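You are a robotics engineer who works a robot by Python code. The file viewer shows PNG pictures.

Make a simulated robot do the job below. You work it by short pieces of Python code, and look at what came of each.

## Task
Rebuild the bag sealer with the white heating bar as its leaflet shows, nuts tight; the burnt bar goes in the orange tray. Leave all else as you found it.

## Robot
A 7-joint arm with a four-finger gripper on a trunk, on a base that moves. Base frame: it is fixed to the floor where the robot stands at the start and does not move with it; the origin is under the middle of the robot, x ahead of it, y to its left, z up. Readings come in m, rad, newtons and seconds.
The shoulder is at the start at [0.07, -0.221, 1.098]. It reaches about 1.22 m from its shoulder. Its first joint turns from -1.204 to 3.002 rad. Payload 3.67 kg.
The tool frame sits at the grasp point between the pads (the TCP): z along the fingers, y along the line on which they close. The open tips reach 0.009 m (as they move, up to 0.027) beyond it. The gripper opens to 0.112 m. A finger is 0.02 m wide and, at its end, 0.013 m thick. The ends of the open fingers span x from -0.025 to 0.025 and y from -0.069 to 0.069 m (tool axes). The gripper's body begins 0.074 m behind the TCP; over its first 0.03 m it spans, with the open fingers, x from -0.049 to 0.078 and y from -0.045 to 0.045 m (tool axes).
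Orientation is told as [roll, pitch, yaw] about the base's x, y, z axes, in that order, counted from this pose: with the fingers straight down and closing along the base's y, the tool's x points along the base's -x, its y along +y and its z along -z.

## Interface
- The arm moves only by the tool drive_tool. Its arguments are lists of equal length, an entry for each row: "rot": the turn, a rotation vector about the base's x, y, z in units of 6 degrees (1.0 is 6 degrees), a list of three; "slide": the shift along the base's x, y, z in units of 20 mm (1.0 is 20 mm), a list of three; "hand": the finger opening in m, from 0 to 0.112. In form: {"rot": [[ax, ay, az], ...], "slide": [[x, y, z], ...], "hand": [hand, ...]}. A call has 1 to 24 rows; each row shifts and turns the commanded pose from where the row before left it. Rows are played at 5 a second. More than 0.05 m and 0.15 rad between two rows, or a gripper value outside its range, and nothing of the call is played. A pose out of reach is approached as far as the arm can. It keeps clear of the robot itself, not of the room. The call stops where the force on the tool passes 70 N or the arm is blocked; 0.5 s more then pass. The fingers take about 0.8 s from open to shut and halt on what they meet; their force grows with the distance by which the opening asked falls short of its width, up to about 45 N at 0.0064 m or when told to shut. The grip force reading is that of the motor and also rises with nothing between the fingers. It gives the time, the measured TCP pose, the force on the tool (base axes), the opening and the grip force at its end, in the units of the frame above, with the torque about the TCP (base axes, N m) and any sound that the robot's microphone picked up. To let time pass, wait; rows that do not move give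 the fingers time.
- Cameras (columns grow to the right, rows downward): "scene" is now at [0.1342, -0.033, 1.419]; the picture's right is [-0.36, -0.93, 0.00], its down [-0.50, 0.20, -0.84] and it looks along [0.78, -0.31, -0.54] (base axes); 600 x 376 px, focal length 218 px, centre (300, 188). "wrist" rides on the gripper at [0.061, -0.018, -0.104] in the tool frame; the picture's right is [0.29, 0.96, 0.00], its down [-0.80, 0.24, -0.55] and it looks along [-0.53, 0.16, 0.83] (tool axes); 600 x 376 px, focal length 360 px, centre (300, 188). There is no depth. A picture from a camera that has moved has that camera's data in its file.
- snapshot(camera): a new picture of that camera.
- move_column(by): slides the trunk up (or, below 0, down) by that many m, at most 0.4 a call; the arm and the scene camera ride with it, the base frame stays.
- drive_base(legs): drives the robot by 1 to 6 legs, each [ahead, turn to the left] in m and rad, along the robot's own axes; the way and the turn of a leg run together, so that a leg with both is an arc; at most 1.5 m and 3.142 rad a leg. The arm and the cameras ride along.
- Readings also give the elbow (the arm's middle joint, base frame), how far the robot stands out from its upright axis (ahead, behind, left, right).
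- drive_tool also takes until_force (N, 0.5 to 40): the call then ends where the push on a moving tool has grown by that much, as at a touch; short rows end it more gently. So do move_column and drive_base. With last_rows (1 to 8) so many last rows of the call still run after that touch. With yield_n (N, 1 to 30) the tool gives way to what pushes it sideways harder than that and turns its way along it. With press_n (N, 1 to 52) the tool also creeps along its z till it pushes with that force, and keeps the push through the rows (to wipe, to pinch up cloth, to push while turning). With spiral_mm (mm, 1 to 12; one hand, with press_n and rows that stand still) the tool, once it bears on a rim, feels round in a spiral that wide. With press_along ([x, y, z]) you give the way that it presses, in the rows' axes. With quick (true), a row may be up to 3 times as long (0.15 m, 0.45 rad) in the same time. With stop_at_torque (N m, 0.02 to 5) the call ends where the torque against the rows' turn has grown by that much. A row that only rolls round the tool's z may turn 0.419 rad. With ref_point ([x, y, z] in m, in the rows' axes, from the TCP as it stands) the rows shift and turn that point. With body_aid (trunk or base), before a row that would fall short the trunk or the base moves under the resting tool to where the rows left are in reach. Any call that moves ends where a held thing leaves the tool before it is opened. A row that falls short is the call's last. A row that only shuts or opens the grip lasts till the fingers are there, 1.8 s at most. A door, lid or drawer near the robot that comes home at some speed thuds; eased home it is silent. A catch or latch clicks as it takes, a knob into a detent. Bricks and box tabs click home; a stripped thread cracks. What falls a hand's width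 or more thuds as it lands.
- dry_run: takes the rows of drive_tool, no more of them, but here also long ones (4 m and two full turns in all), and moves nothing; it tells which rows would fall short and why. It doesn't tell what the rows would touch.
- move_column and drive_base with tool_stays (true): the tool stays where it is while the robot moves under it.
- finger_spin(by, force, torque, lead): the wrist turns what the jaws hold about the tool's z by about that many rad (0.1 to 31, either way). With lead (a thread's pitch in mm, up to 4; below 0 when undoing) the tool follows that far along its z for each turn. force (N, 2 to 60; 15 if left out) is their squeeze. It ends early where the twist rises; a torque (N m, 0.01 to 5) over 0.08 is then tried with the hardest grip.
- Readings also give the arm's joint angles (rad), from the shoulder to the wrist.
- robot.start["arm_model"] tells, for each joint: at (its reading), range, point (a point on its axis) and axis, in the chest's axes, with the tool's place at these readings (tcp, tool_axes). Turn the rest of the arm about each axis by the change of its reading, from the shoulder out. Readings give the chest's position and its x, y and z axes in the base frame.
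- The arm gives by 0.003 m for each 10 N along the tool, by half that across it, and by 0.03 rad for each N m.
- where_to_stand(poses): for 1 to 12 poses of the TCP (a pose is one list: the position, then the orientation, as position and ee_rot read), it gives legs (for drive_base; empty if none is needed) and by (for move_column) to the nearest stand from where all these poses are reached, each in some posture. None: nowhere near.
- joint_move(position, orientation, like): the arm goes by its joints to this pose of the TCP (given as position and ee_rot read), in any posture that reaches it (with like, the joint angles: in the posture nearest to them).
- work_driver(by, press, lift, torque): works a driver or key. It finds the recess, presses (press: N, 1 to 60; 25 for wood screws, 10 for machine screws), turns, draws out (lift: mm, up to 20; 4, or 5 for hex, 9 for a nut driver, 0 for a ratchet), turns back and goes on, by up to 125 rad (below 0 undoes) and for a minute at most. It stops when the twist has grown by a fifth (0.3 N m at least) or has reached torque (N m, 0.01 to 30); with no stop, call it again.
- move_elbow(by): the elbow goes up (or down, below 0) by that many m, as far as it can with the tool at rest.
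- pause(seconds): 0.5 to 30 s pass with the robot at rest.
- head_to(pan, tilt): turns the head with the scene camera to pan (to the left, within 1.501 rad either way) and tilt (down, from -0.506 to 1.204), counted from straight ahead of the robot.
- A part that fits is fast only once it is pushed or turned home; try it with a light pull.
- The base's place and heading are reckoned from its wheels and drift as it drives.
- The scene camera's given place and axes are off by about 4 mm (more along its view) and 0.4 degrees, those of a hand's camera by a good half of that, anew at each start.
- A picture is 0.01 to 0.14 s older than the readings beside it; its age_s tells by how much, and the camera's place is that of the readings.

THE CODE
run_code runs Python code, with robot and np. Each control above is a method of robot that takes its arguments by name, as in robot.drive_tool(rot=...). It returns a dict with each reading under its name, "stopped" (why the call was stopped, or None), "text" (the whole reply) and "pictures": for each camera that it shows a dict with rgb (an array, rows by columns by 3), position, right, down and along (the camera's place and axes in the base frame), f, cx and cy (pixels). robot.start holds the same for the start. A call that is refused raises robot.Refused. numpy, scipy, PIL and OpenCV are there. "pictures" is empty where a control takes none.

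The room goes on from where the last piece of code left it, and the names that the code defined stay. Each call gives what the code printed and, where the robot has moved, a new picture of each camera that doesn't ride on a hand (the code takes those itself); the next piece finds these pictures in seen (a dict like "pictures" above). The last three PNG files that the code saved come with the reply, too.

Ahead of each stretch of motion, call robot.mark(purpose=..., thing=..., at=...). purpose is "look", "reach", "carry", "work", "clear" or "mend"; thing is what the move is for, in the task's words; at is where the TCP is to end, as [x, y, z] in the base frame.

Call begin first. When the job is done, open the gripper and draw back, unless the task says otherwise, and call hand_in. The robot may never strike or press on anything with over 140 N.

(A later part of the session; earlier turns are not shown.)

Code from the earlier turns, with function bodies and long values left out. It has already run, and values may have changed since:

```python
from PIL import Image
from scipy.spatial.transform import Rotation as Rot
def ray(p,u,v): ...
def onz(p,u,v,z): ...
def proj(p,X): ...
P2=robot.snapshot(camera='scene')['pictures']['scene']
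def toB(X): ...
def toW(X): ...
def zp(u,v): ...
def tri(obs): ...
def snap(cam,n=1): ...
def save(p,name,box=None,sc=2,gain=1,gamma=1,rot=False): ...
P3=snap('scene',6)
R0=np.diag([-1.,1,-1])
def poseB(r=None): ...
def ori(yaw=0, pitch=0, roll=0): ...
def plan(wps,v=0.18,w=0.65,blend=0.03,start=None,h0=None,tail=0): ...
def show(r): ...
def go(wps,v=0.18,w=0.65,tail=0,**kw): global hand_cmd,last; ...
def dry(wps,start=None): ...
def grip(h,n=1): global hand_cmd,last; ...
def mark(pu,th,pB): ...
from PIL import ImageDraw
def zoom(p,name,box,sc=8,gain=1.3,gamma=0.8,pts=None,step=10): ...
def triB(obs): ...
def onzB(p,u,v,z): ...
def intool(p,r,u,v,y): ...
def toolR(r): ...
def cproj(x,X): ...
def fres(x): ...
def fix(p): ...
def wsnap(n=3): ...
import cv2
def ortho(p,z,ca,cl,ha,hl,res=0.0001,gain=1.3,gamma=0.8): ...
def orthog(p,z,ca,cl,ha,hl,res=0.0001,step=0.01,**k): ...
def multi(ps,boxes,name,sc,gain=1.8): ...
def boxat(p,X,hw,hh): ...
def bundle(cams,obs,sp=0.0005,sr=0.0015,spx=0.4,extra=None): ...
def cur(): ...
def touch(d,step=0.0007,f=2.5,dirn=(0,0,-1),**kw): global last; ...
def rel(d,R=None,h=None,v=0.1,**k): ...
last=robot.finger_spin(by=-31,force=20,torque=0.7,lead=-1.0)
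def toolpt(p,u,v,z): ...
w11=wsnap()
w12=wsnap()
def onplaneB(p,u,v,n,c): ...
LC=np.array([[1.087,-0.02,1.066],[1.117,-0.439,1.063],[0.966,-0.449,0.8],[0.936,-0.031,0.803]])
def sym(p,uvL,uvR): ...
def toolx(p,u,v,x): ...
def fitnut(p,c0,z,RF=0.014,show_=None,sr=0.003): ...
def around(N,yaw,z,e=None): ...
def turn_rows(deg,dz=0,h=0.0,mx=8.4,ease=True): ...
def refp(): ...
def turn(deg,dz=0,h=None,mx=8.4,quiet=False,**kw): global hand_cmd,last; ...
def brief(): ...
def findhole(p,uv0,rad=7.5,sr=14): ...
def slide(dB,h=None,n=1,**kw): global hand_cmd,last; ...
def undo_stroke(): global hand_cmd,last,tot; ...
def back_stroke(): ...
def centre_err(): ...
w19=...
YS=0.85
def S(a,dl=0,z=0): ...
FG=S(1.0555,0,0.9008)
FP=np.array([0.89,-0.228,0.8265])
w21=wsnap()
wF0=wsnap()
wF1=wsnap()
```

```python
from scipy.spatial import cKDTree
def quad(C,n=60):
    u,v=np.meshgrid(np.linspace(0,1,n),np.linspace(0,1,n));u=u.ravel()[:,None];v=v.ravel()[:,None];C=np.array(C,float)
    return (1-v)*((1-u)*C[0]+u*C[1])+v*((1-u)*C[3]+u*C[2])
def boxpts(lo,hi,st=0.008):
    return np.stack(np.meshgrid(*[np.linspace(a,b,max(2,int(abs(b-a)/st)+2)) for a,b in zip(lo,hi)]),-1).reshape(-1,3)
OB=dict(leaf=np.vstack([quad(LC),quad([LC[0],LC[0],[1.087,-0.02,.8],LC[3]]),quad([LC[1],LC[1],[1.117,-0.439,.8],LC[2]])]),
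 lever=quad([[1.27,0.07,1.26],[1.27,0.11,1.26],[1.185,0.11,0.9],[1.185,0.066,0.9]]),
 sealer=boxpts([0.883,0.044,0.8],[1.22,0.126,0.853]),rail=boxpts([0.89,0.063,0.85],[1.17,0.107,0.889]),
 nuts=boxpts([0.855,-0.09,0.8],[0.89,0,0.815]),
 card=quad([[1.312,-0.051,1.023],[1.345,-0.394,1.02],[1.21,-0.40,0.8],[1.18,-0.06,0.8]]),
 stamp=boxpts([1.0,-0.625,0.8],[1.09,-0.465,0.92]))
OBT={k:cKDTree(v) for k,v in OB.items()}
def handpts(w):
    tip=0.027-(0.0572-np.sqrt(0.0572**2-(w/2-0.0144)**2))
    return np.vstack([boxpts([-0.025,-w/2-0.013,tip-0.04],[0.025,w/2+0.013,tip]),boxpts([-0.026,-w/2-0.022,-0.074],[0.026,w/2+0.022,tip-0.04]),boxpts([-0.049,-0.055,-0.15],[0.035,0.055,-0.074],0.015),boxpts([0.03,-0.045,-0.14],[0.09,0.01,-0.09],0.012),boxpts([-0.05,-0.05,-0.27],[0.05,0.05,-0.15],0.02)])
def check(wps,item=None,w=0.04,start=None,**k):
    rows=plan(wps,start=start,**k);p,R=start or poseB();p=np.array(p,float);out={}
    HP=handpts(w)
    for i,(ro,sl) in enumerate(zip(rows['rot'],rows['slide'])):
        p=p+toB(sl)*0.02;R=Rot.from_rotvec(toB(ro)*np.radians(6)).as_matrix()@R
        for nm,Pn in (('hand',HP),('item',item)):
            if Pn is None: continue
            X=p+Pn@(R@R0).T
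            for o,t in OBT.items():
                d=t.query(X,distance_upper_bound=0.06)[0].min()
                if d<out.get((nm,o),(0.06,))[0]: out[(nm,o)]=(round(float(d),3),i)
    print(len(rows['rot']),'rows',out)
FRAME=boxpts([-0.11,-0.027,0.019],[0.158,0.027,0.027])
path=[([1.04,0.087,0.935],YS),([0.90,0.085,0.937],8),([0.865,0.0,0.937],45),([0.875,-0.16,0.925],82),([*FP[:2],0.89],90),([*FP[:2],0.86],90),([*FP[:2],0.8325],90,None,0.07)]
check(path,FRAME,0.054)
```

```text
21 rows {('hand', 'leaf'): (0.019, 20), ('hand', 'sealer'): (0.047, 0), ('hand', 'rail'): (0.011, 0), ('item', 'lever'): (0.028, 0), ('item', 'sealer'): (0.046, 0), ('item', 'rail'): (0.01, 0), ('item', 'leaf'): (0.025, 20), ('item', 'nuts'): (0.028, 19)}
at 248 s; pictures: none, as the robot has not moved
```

```python
go(path)
touch(0.01,step=0.001,f=3.5)
wF2=wsnap();rF2=last;print(wF2['tcp'])
zoom(wF2,'a.png',(0,0,600,376),2,step=50)
P22=snap('scene',3)
save(P22,'b.png',(215,170,300,290),9,1.5)
```

```text
t 252.5 pB [ 0.8881 -0.2278  0.8332] rpy [ 0.17 -0.17 89.95] F [ 0.8 -0.2 -1. ] T [ 0.01  0.02 -0.02] grip 0.0542 44.7 stop None
  q [2.55, 0.536, 0.225, 2.466, -1.386, -0.574, -0.318] elbow [ 0.77 -0.47  1.46] {"joints allow a turn about the tool's z of": [5.585, -2.618]}
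t 254.7 pB [ 0.8901 -0.2279  0.8279] rpy [ 0.17 -0.06 90.07] F [ 0.1  0.2 -1.4] T [0.03 0.03 0.  ] grip 0.0542 44.8 stop stopped in row 8: the force on the tool changed by as much as was asked; the commanded pose now lies on the row's line, as far along as the tool got
  q [2.536, 0.524, 0.225, 2.463, -1.403, -0.562, -0.298] elbow [ 0.78 -0.47  1.45] {"joints allow a turn about the tool's z of": [5.585, -2.618], 'stopped in row 8': "the force on the tool changed by as much as was asked; the commanded pose now lies on the row's line, as far along as the tool got"}
[ 0.8894428  -0.22784116  0.8287376 ]
at 255 s; pictures: scene, a.png, b.png
```

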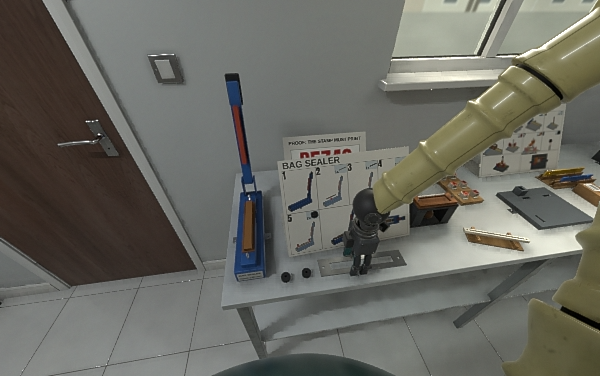

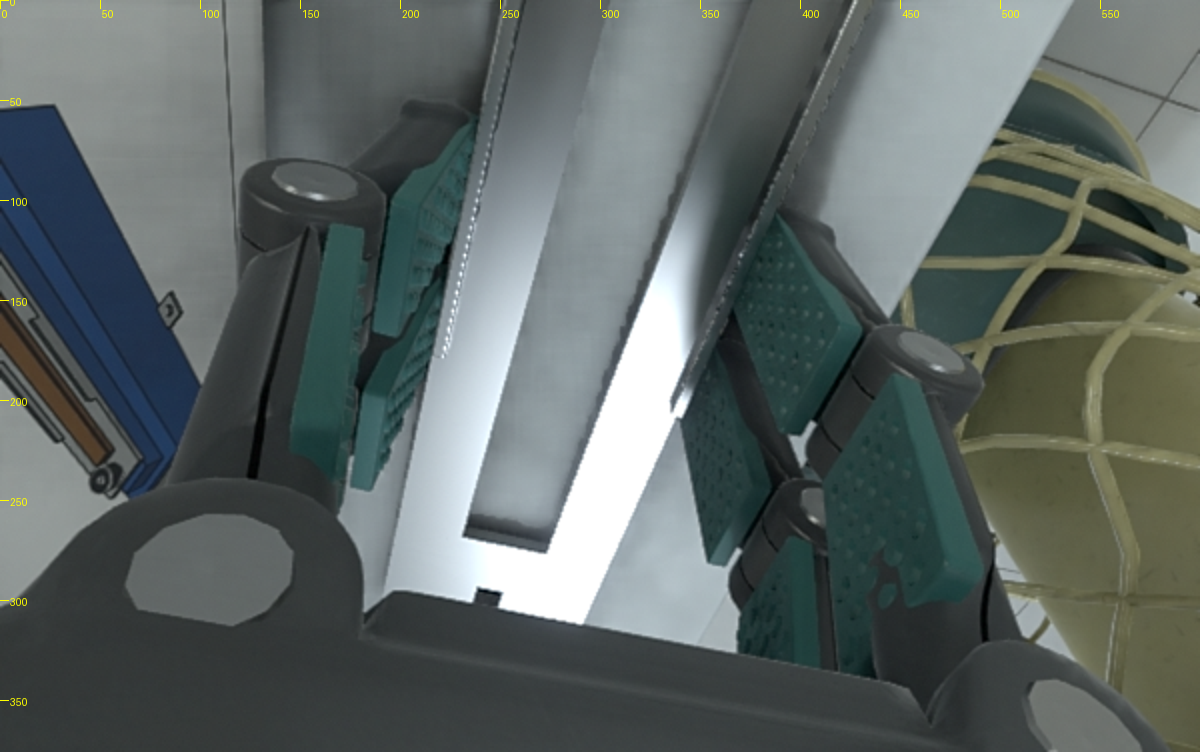

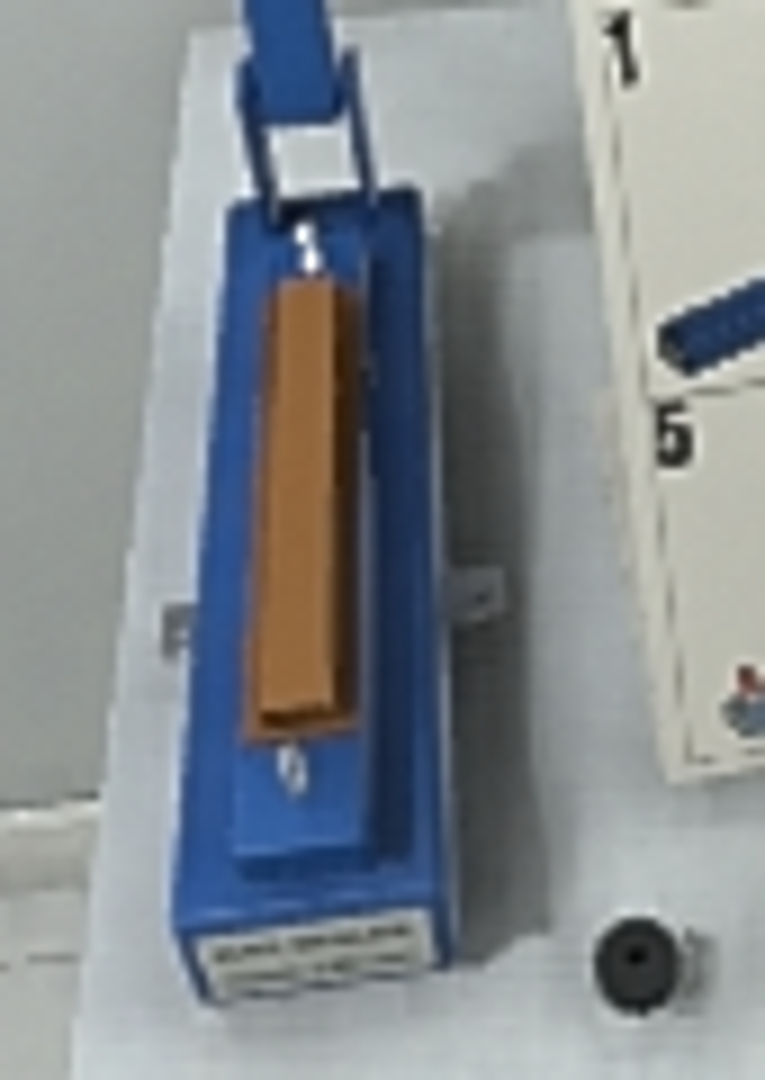

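```python
FRAME_park=(wF2['tcp']+poseB()[0])/2
mark('clear','clamp frame',[*FP[:2],0.88])
slide([0,0,-0.0005],0.066);grip(0.066)
wF3=wsnap()
mark('reach','brown cover',S(1.031,0,0.903))
go([([*FP[:2],0.86],90,None,0.1),([0.875,-0.17,0.94],62,0.06),([0.88,-0.05,0.955],25,0.05),(S(0.94,0,0.955),YS,0.045)])
w23=wsnap()
zoom(w23,'a.png',(0,0,600,376),2.5,step=50)
Image.fromarray(orthog(w23,0.8745,1.0,0.086,0.11,0.04,0.00018)).save('b.png')
save(P22,'c.png',(400,150,540,265),9,1.1)
```

```text
t 255.5 pB [ 0.8875 -0.2272  0.8275] rpy [ 0.17 -0.06 90.07] F [0.3 0.5 0.1] T [ 0.02 -0.   -0.04] grip 0.0657 0.0 stop None
  q [2.536, 0.524, 0.223, 2.464, -1.405, -0.562, -0.297] elbow [ 0.78 -0.47  1.45] {'mean force': [0.68, 0.33, 0.29], "joints allow a turn about the tool's z of": [5.585, -2.618]}
t 259.2 pB [0.9421 0.0821 0.9548] rpy [-0.   -0.11  0.69] F [ 0.5 -1.  -0.5] T [-0.02 -0.03  0.01] grip 0.0456 0.1 stop None
  q [2.683, -0.082, 0.63, 2.135, -0.361, -0.613, 0.902] elbow [ 0.74 -0.15  1.55] {"joints allow a turn about the tool's z of": [1.047, -4.712]}
at 259 s; pictures: scene, a.png, b.png, c.png
```

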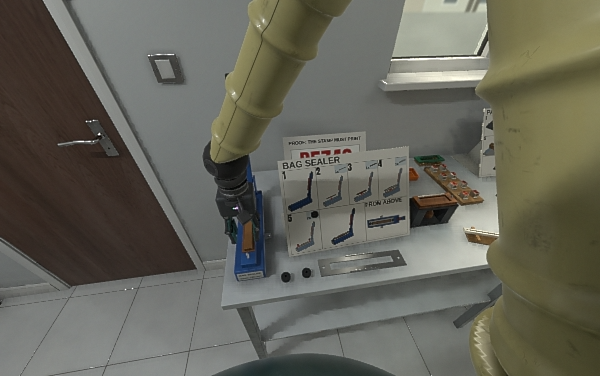

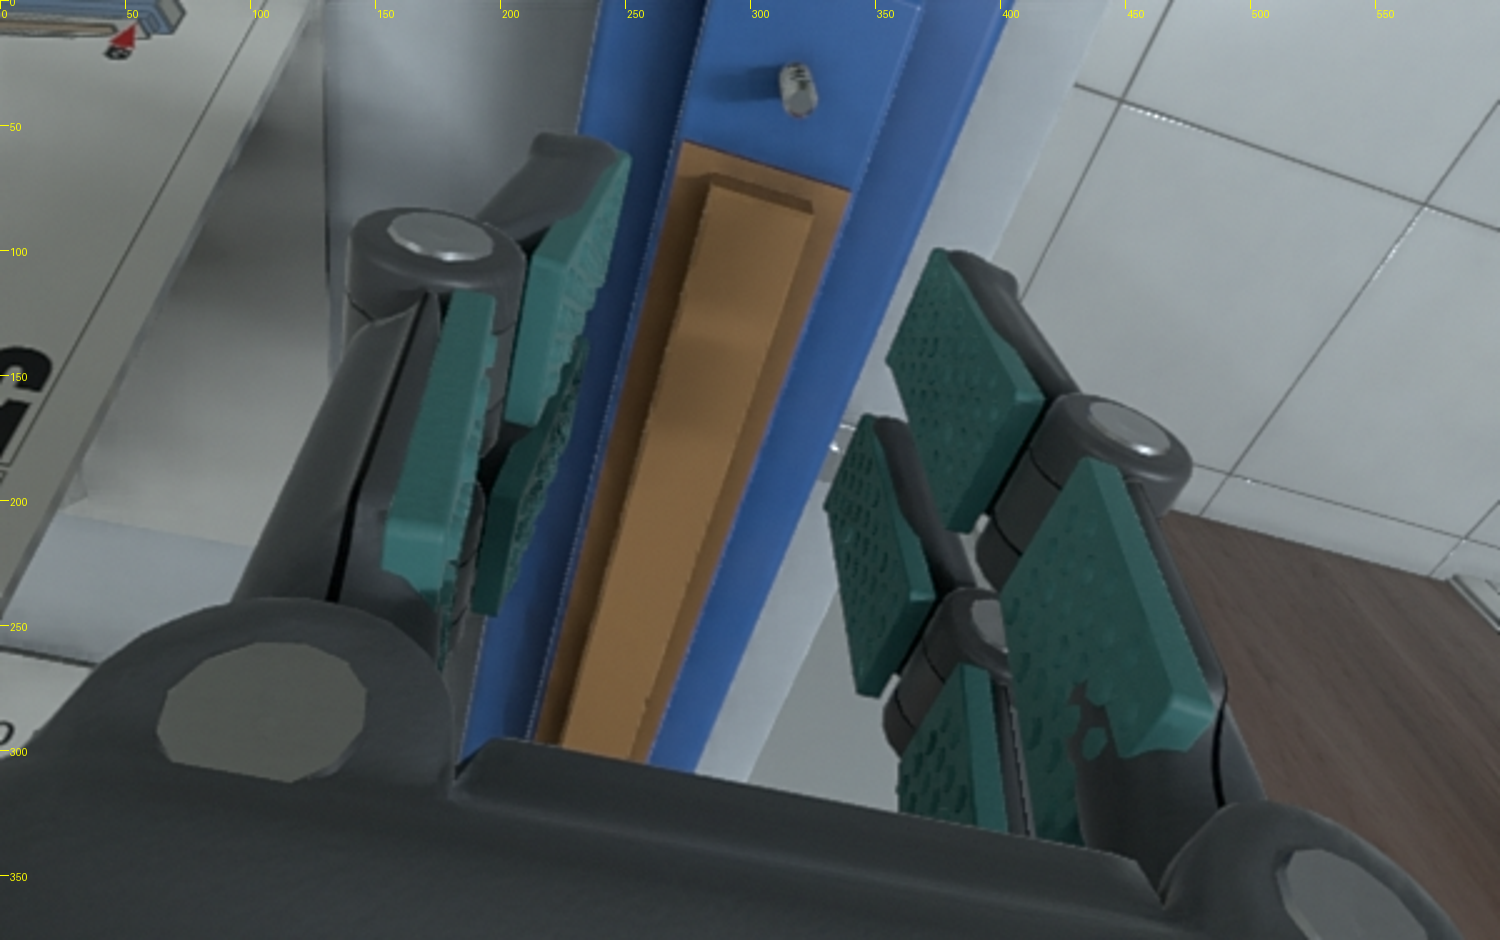

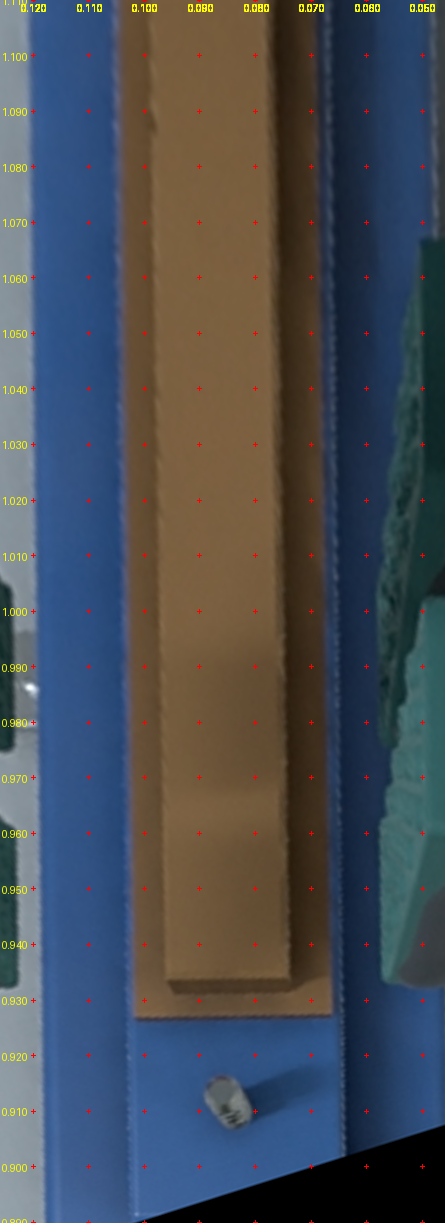

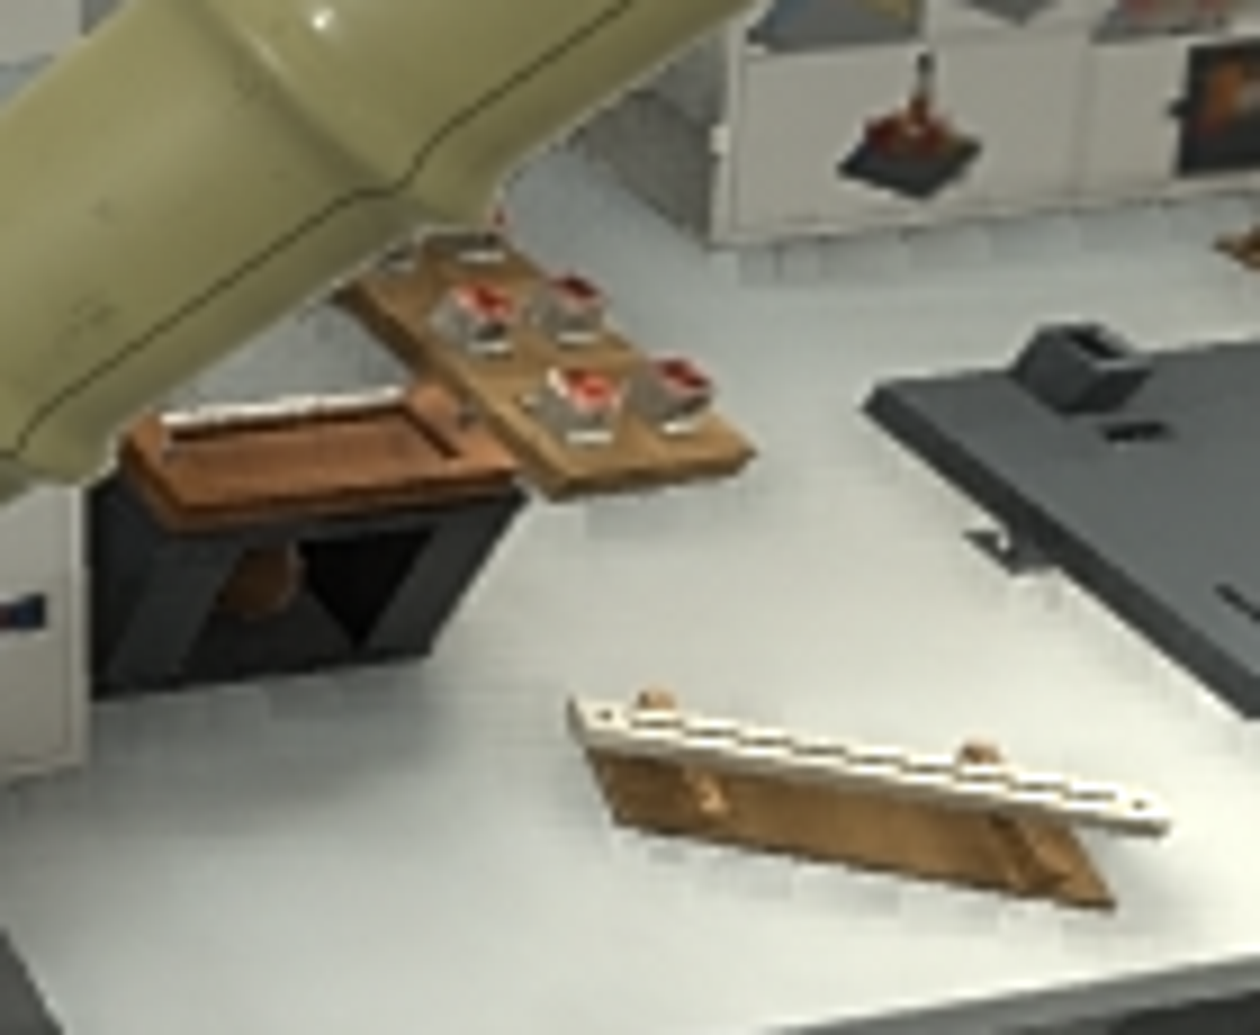

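```python
CG=S(1.055,0.0008,0.9035);CP=np.array([0.872,-0.48,0.83])
go([(CG+[-0.01,0,0.025],YS,0.036),(CG,YS,None,0.06)])
w24=wsnap();print(w24['tcp'])
Image.fromarray(orthog(w24,0.8835,1.09,0.086,0.08,0.04,0.00015)).save('b.png')
def tview(p,z,x0,x1,hy,res=0.00015,gain=1.5,step=0.01):
    # picture resampled on the plane z (tool frame); far (-x) is up, +y is left
    xs=np.arange(x0,x1,res);ys=np.arange(hy,-hy,-res);X,Y=np.meshgrid(xs,ys,indexing='ij')
    Pw=toW(p['tcp']+np.stack([X.ravel(),Y.ravel(),np.full(X.size,z)],1)@p['R'].T)
    uv=(proj(p,Pw)-0.5).reshape(*X.shape,2).astype(np.float32)
    return cv2.remap(np.asarray(p['rgb']).astype(np.float32),uv[...,0],uv[...,1],cv2.INTER_CUBIC),xs,ys
def tviewg(p,z,x0,x1,hy,res=0.00015,gain=1.5,step=0.01):
    a,xs,ys=tview(p,z,x0,x1,hy,res);im=Image.fromarray((255*np.clip(a*gain/255,0,1)**0.8).astype(np.uint8));d=ImageDraw.Draw(im)
    for x in np.arange(np.ceil(x0/step)*step,x1,step):
        v=(x-x0)/res;d.text((2,v-5),'%d'%round(x*1000),fill='yellow')
        for y in np.arange(np.ceil(-hy/step)*step,hy,step):
            u=(hy-y)/res;d.line([(u-2,v),(u+2,v)],fill='red');d.line([(u,v-2),(u,v+2)],fill='red');d.text((u-6,2),'%d'%round(y*1000),fill='yellow')
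    return np.array(im)
Image.fromarray(tviewg(w24,0.020,-0.105,0.05,0.04)).save('a.png')
```

```text
t 261.1 pB [1.0555 0.0879 0.9039] rpy [-0.11  0.23  0.63] F [ 0.4  0.5 -0.5] T [-0.01 -0.02  0.02] grip 0.0355 0.1 stop None
  q [2.475, -0.106, 0.539, 1.894, -0.41, -0.661, 0.824] elbow [ 0.83 -0.14  1.48] {"joints allow a turn about the tool's z of": [0.698, -4.363]}
[1.05601686 0.0882826  0.90434492]
at 261 s; pictures: scene, b.png, a.png
```

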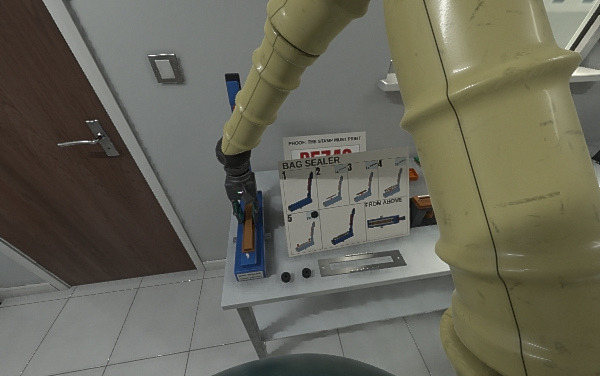

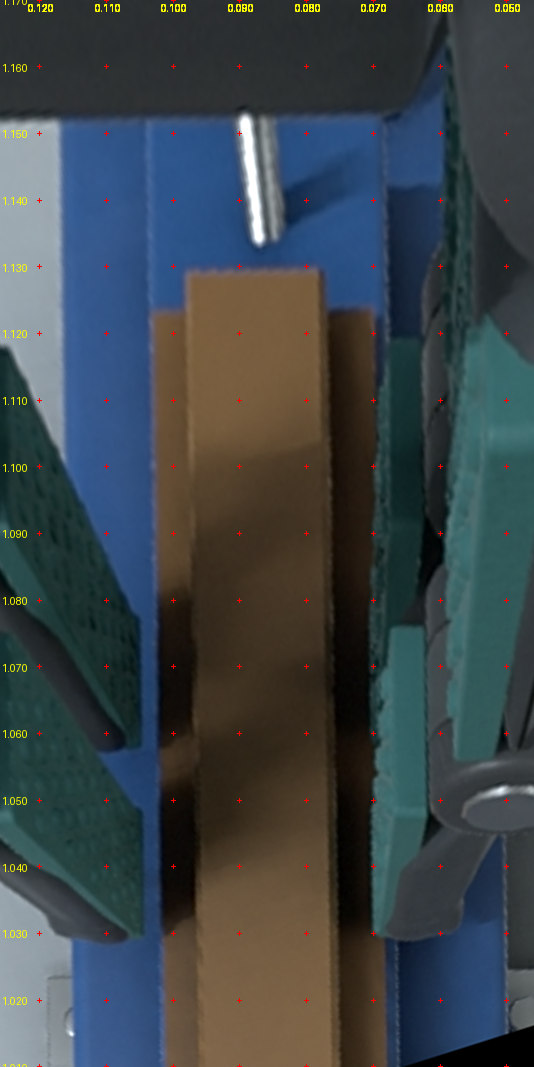

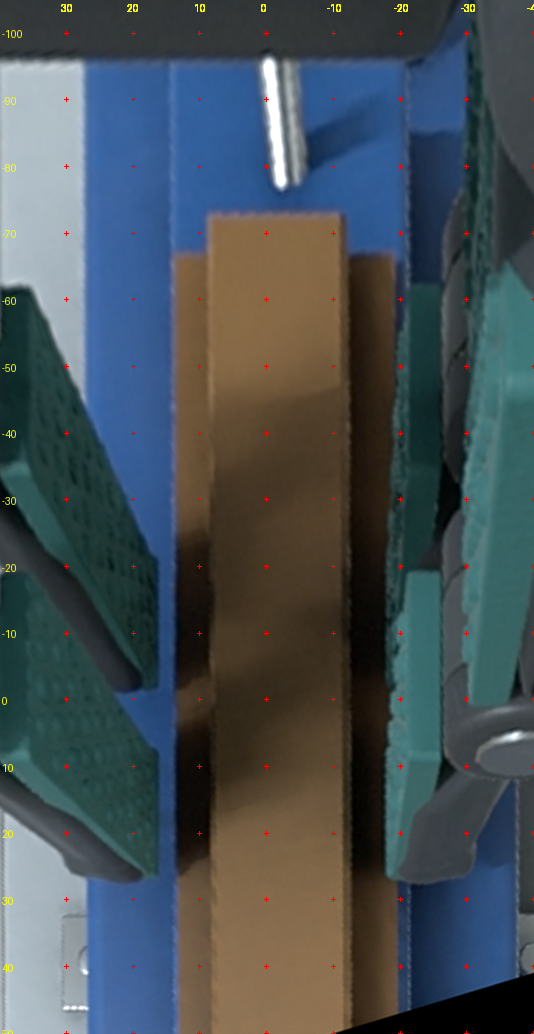

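```python
slide([0,-0.0016,-0.0008],0.028)
grip(0.016)
wC0=wsnap();rC0=last;print(wC0['tcp'])
mark('carry','brown cover',CP)
touch(0.018,step=0.003,f=10,dirn=(0,0,1))
wC1=wsnap();rC1=last;print(wC1['tcp'])
multi([wC0,wC1],[(180,0,420,330)]*2,'a.png',3.2,1.5)
COVER=boxpts([-0.081,-0.018,0.019],[0.129,0.018,0.031])
path=[([1.04,0.087,0.94],YS),([0.90,0.085,0.94],8),([0.865,0.0,0.94],45),([0.885,-0.16,0.93],82),([0.885,-0.3,0.91],90),([CP[0],CP[1]+0.02,0.885],90),([*CP[:2],0.86],90),([*CP[:2],0.837],90,None,0.07)]
check(path,COVER,0.02)
```

```text
t 262.9 pB [1.0547 0.0854 0.9035] rpy [0.06 0.17 1.15] F [ 0.2 -0.8  0.6] T [0.01 0.06 0.01] grip 0.0212 27.2 stop None
  q [2.475, -0.103, 0.538, 1.897, -0.414, -0.658, 0.817] elbow [ 0.83 -0.14  1.49] {'mean force': [0.27, -0.05, 0.35], "joints allow a turn about the tool's z of": [0.698, -4.363]}
[1.05561504 0.08590343 0.90293579]
t 264.5 pB [1.0545 0.0856 0.9205] rpy [0.06 0.17 1.15] F [-0.   0.5 -0.9] T [ 0.01 -0.02  0.02] grip 0.0212 27.1 stop None
  q [2.496, -0.086, 0.552, 1.897, -0.414, -0.688, 0.815] elbow [ 0.82 -0.15  1.49] {"joints allow a turn about the tool's z of": [0.873, -4.363]}
[1.05460109 0.08377134 0.91999031]
27 rows {('hand', 'leaf'): (0.052, 0), ('hand', 'sealer'): (0.049, 0), ('hand', 'rail'): (0.013, 0), ('item', 'lever'): (0.058, 0), ('item', 'sealer'): (0.045, 0), ('item', 'rail'): (0.009, 0), ('item', 'leaf'): (0.059, 12)}
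at 264 s; pictures: scene, a.png
```

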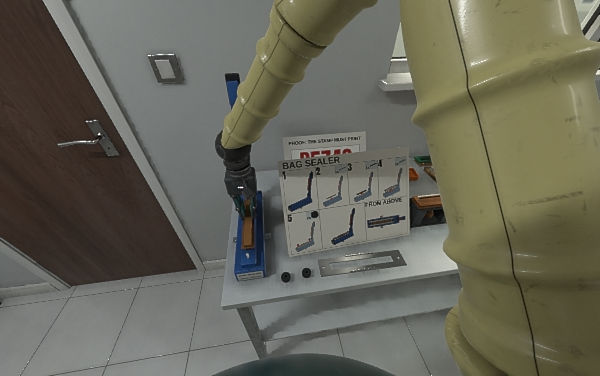

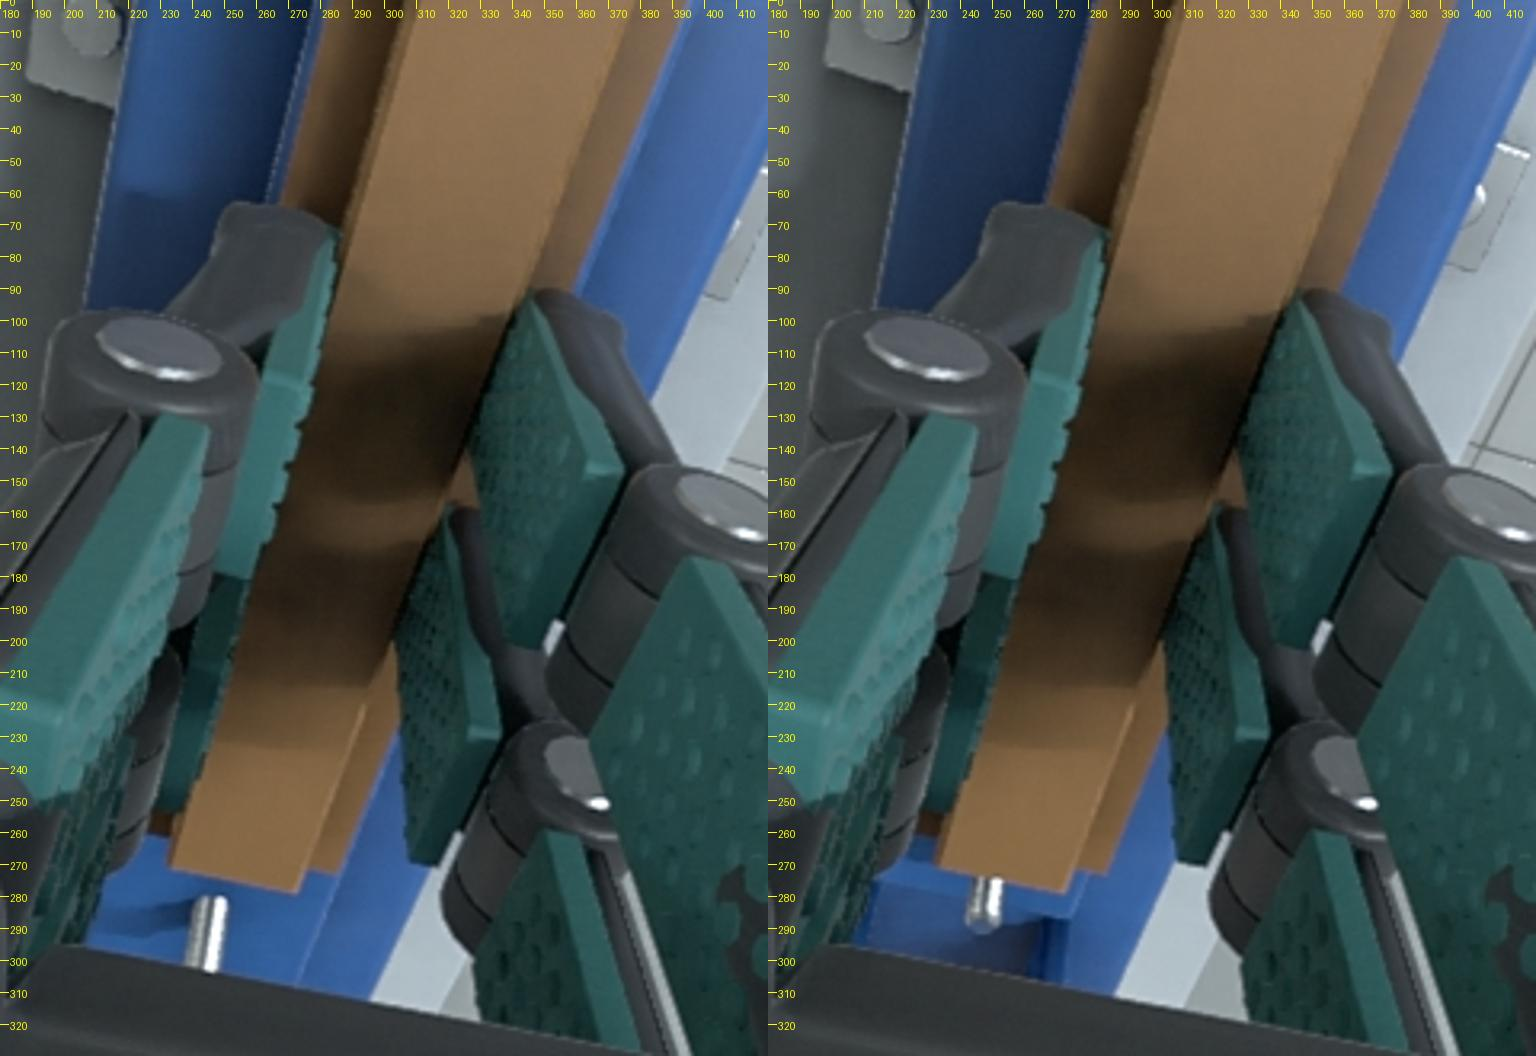

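```python
go(path,v=0.23,w=0.7)
touch(0.01,step=0.001,f=2.5)
wC2=wsnap();rC2=last;print(wC2['tcp'])
zoom(wC2,'a.png',(0,0,600,376),2,step=50)
P25=snap('scene',3)
save(P25,'b.png',(215,170,300,290),9,1.5)
```

```text
t 269.9 pB [ 0.8728 -0.4827  0.8383] rpy [-0.06 -0.11 89.5 ] F [ 0.2 -1.1  0. ] T [-0.01  0.03  0.02] grip 0.0212 26.0 stop None
  q [2.824, 0.613, -0.433, 2.321, -1.023, -0.442, -1.222] elbow [ 0.65 -0.52  1.48] {"joints allow a turn about the tool's z of": [6.283, -1.92]}
t 271.4 pB [ 0.8731 -0.4808  0.8343] rpy [-0.06 -0.11 89.5 ] F [-0.   0.5  0. ] T [ 0.01 -0.    0.  ] grip 0.0212 26.7 stop stopped in row 5: the force on the tool changed by as much as was asked; the commanded pose now lies on the row's line, as far along as the tool got
  q [2.815, 0.611, -0.433, 2.321, -1.028, -0.431, -1.216] elbow [ 0.66 -0.53  1.48] {"joints allow a turn about the tool's z of": [6.283, -1.92], 'stopped in row 5': "the force on the tool changed by as much as was asked; the commanded pose now lies on the row's line, as far along as the tool got"}
[ 0.87124425 -0.48067542  0.83447156]
at 271 s; pictures: scene, a.png, b.png
```

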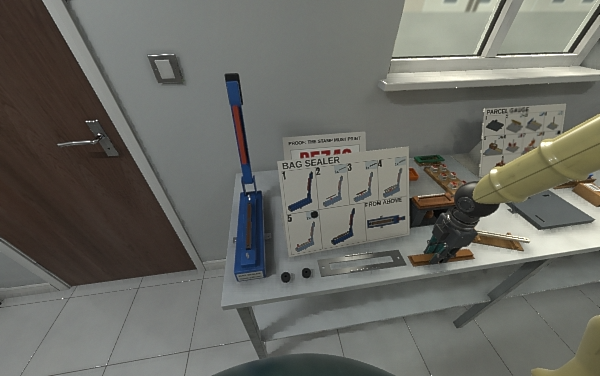

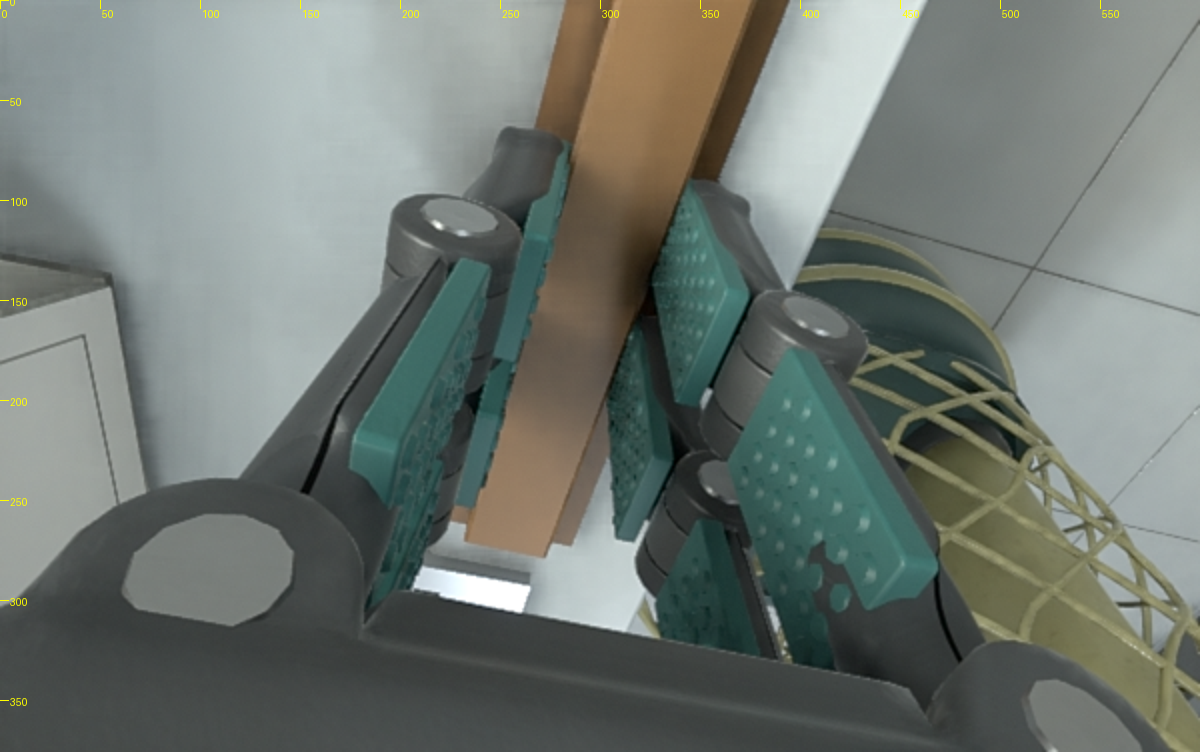

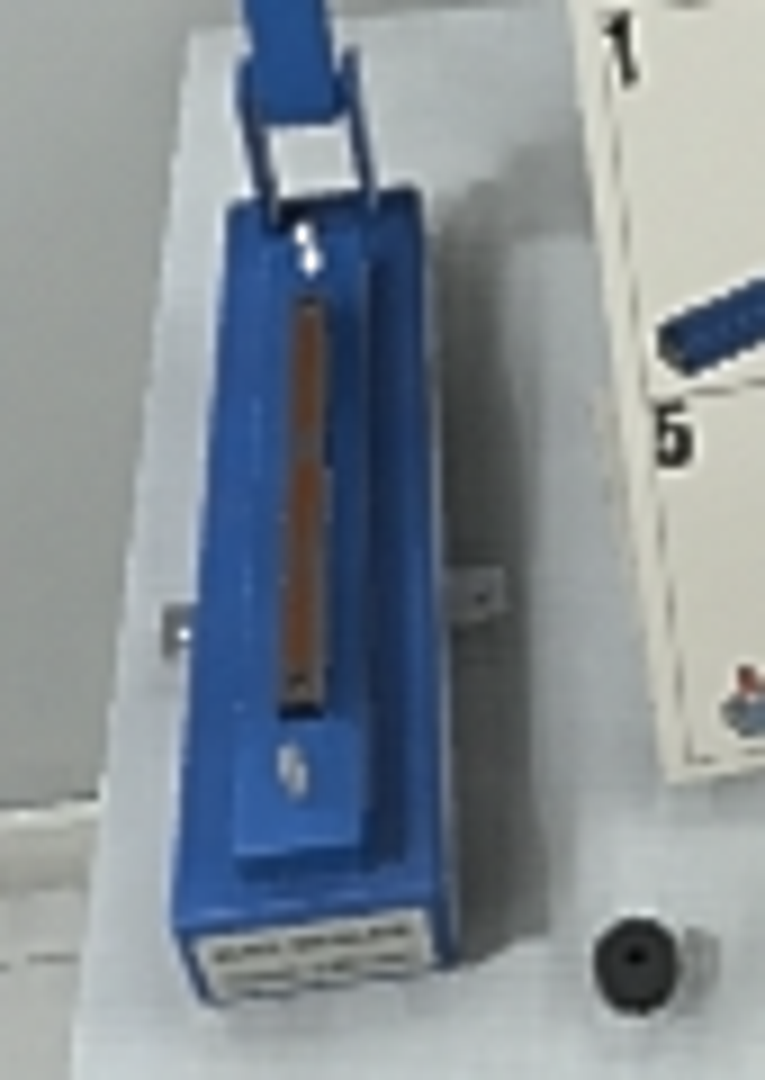

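```python
COVER_park=(wC2['tcp']+poseB()[0])/2
mark('clear','brown cover',[*CP[:2],0.87])
grip(0.034)
wC3=wsnap()
mark('reach','burnt bar',S(1.05,0,0.899))
go([([*CP[:2],0.86],90,None,0.1),([0.88,-0.40,0.92],75),([0.885,-0.08,0.945],22),(S(0.945,0,0.945),YS,0.036)],v=0.23)
w26=wsnap()
zoom(w26,'a.png',(150,0,450,320),4,step=50)
Image.fromarray(orthog(w26,0.879,1.0,0.086,0.11,0.04,0.00018)).save('b.png')
```

```text
t 272.0 pB [ 0.8725 -0.4806  0.8344] rpy [-0.06 -0.23 89.5 ] F [ 0.  -0.1  0.8] T [ 0.01 -0.    0.  ] grip 0.0345 0.1 stop None
  q [2.817, 0.611, -0.433, 2.323, -1.028, -0.431, -1.216] elbow [ 0.66 -0.53  1.48] {'mean force': [-0.19, -0.21, -0.01], "joints allow a turn about the tool's z of": [6.283, -1.92]}
t 275.7 pB [0.944  0.0842 0.9453] rpy [-0.23  0.17  1.26] F [-0.4 -0.2  0.7] T [-0.01  0.    0.01] grip 0.0345 0.1 stop None
  q [2.744, -0.215, 0.545, 2.126, -0.063, -0.574, 0.621] elbow [ 0.71 -0.09  1.55] {"joints allow a turn about the tool's z of": [0.175, -4.538]}
at 276 s; pictures: scene, a.png, b.png
```

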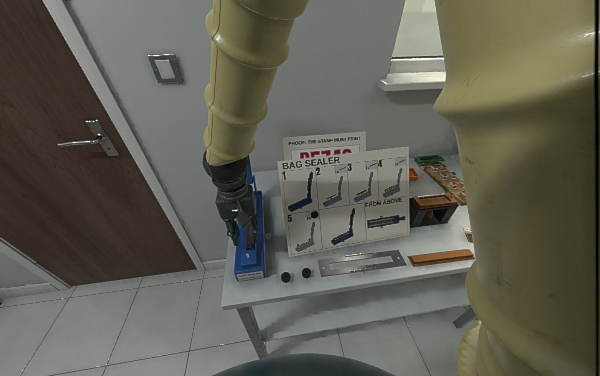

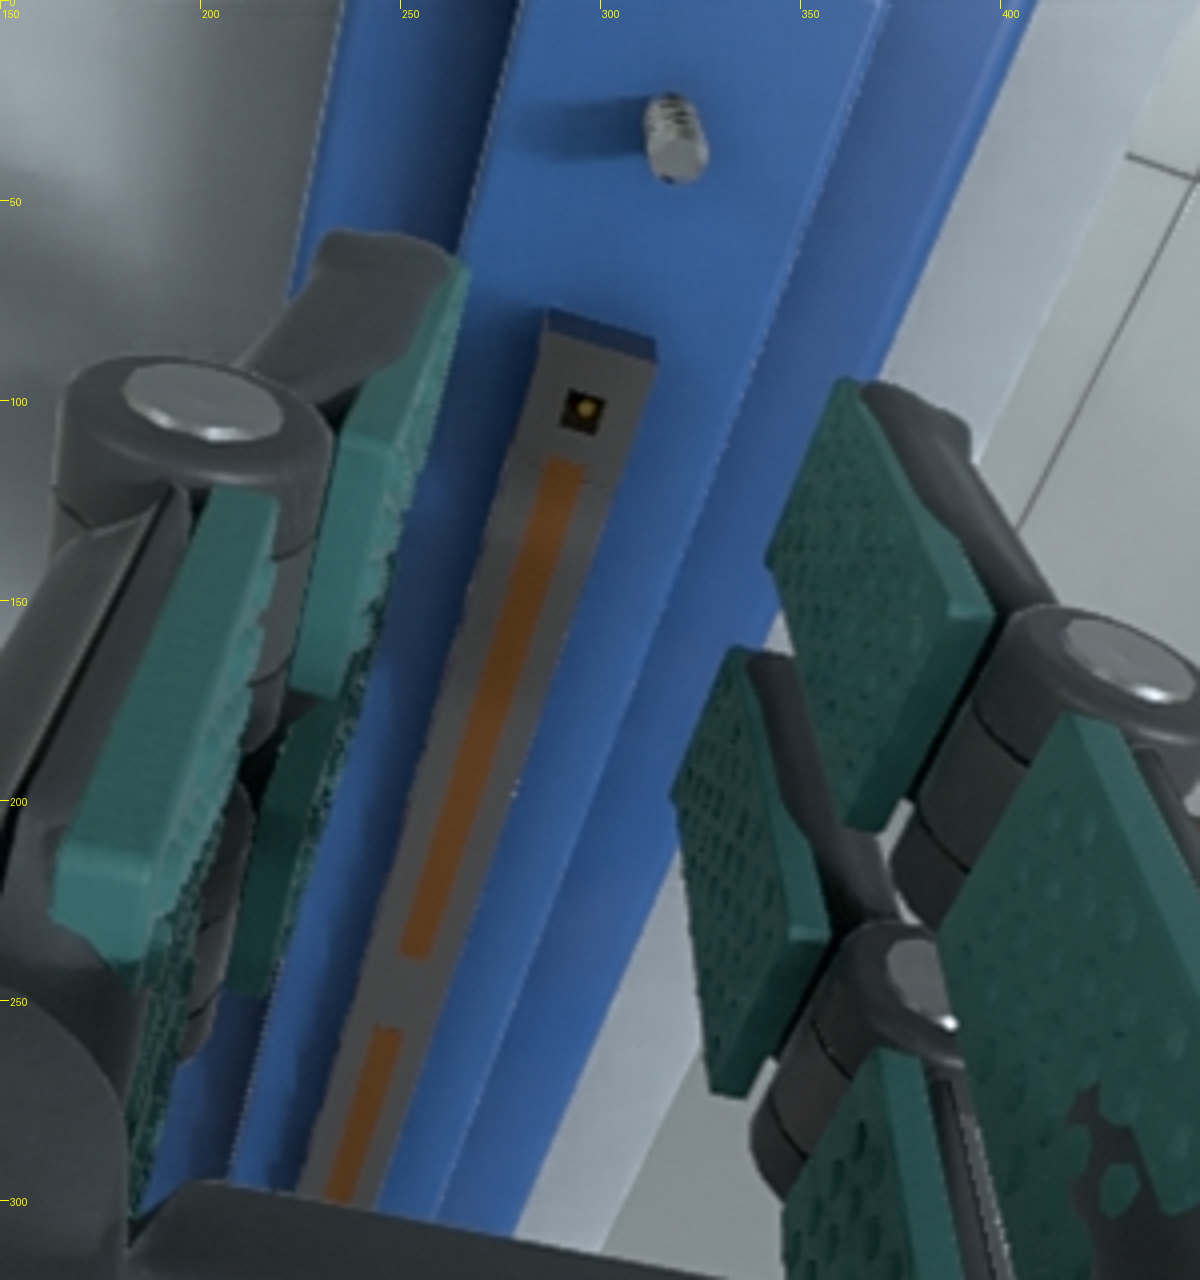

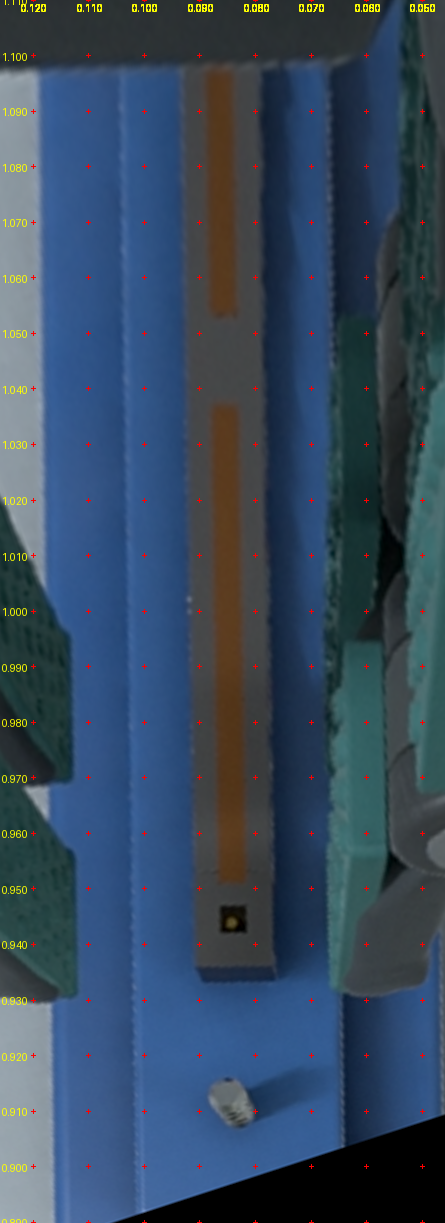

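```python
BG=S(1.031,0.0002,0.8992)
go([(BG+[-0.01,0,0.022],YS,0.028),(BG,YS,None,0.06)])
w27=wsnap();print(w27['tcp'])
Image.fromarray(tviewg(w27,0.020,-0.105,0.05,0.04)).save('a.png')
for n,p,uv in [('tray near R top',P2,(320+305/12,145+250/12)),('far R top',P2,(320+265/12,145+203/12)),('near R bot',P2,(320+295/12,145+290/12)),('P3 near R top',P3,(180+1197/5,50+628/5)),('P3 far R top',P3,(180+1168/5,50+590/5)),('P3 near bot',P3,(180+1187/5,50+648/5))]:
    print(n,[onzB(p,*uv,z).round(3) for z in (0.8,0.83)])
```

```text
t 277.3 pB [1.0316 0.085  0.8987] rpy [ 0.34 -0.06  0.92] F [-1.  -0.  -0.2] T [ 0.    0.01 -0.02] grip 0.0284 0.1 stop None
  q [2.562, -0.223, 0.456, 1.957, -0.131, -0.571, 0.604] elbow [ 0.79 -0.08  1.5 ] {"joints allow a turn about the tool's z of": [0.0, -4.363]}
[1.03249155 0.08481301 0.89961458]
tray near R top [array([ 1.298, -0.674,  0.8  ]), array([ 1.242, -0.642,  0.83 ])]
far R top [array([ 1.36, -0.68,  0.8 ]), array([ 1.301, -0.648,  0.83 ])]
near R bot [array([ 1.255, -0.647,  0.8  ]), array([ 1.201, -0.617,  0.83 ])]
P3 near R top [array([ 1.279, -0.67 ,  0.8  ]), array([ 1.243, -0.638,  0.83 ])]
P3 far R top [array([ 1.34 , -0.677,  0.8  ]), array([ 1.301, -0.644,  0.83 ])]
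P3 near bot [array([ 1.252, -0.645,  0.8  ]), array([ 1.218, -0.613,  0.83 ])]
at 277 s; pictures: scene, a.png
```

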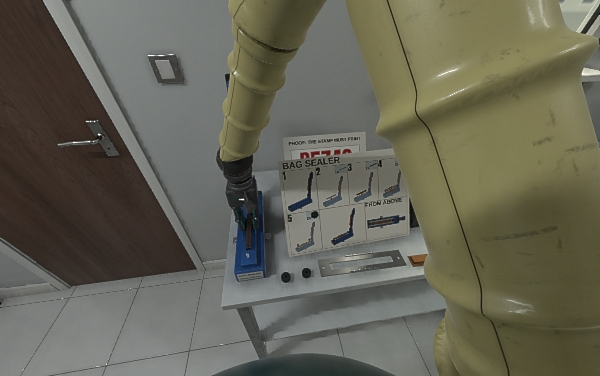

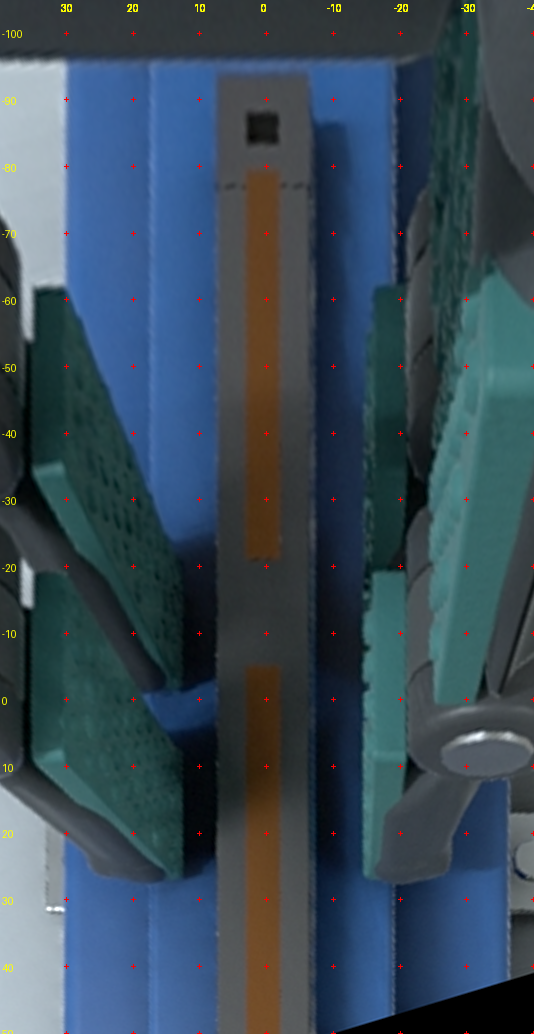

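```python
print('sill');triB([(P2,*zp(645,160)),(P3,180+990/5,50+162/5)]);triB([(P2,*zp(662,192)),(P3,180+1020/5,50+203/5)])
BAR=boxpts([-0.096,-0.007,0.019],[0.096,0.007,0.031])
grip(0.0092)
wB0=wsnap()
TR=np.array([1.275,-0.535,0.835])
mark('carry','burnt bar',TR)
touch(0.014,step=0.003,f=10,dirn=(0,0,1))
wB1=wsnap()
path=[([1.02,0.086,0.95],YS),([0.965,0.03,1.10],8),([1.0,-0.17,1.14],25)]
check(path+[([1.2,-0.5,1.14],75),([1.265,-0.535,1.02],92),(TR,92)],BAR,0.014)
dry(path+[([1.2,-0.5,1.14],75),([1.265,-0.535,1.02],92),(TR,92)])
multi([wB0,wB1],[(180,0,420,330)]*2,'a.png',3,1.5)
```

```text
sill
[ 1.4679 -0.4664  1.1691] [[-0.6, 1.3], [1.3, -1.9]]
[ 1.4286 -0.4779  1.1432] [[-0.3, 0.6], [0.6, -0.8]]
t 277.8 pB [1.0319 0.0853 0.8985] rpy [ 0.4  -0.17  0.8 ] F [-0.8  2.4  0.5] T [ 0.03 -0.03 -0.02] grip 0.014 20.8 stop None
  q [2.562, -0.223, 0.456, 1.957, -0.129, -0.571, 0.602] elbow [ 0.79 -0.08  1.5 ] {'mean force': [0.22, 0.61, -0.23], "joints allow a turn about the tool's z of": [0.0, -4.363]}
t 279.2 pB [1.0317 0.085  0.9138] rpy [ 0.4  -0.23  0.8 ] F [-0.9  0.  -0.7] T [ 0.   -0.03  0.  ] grip 0.014 27.4 stop None
  q [2.583, -0.215, 0.463, 1.957, -0.127, -0.593, 0.6] elbow [ 0.78 -0.09  1.51] {"joints allow a turn about the tool's z of": [0.0, -4.363]}
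33 rows {('hand', 'leaf'): (0.046, 2), ('hand', 'sealer'): (0.046, 0), ('hand', 'rail'): (0.01, 0), ('item', 'sealer'): (0.042, 0), ('item', 'rail'): (0.006, 0), ('item', 'leaf'): (0.024, 8), ('item', 'card'): (0.042, 29)}
every row is in reach
at 279 s; pictures: scene, a.png
```

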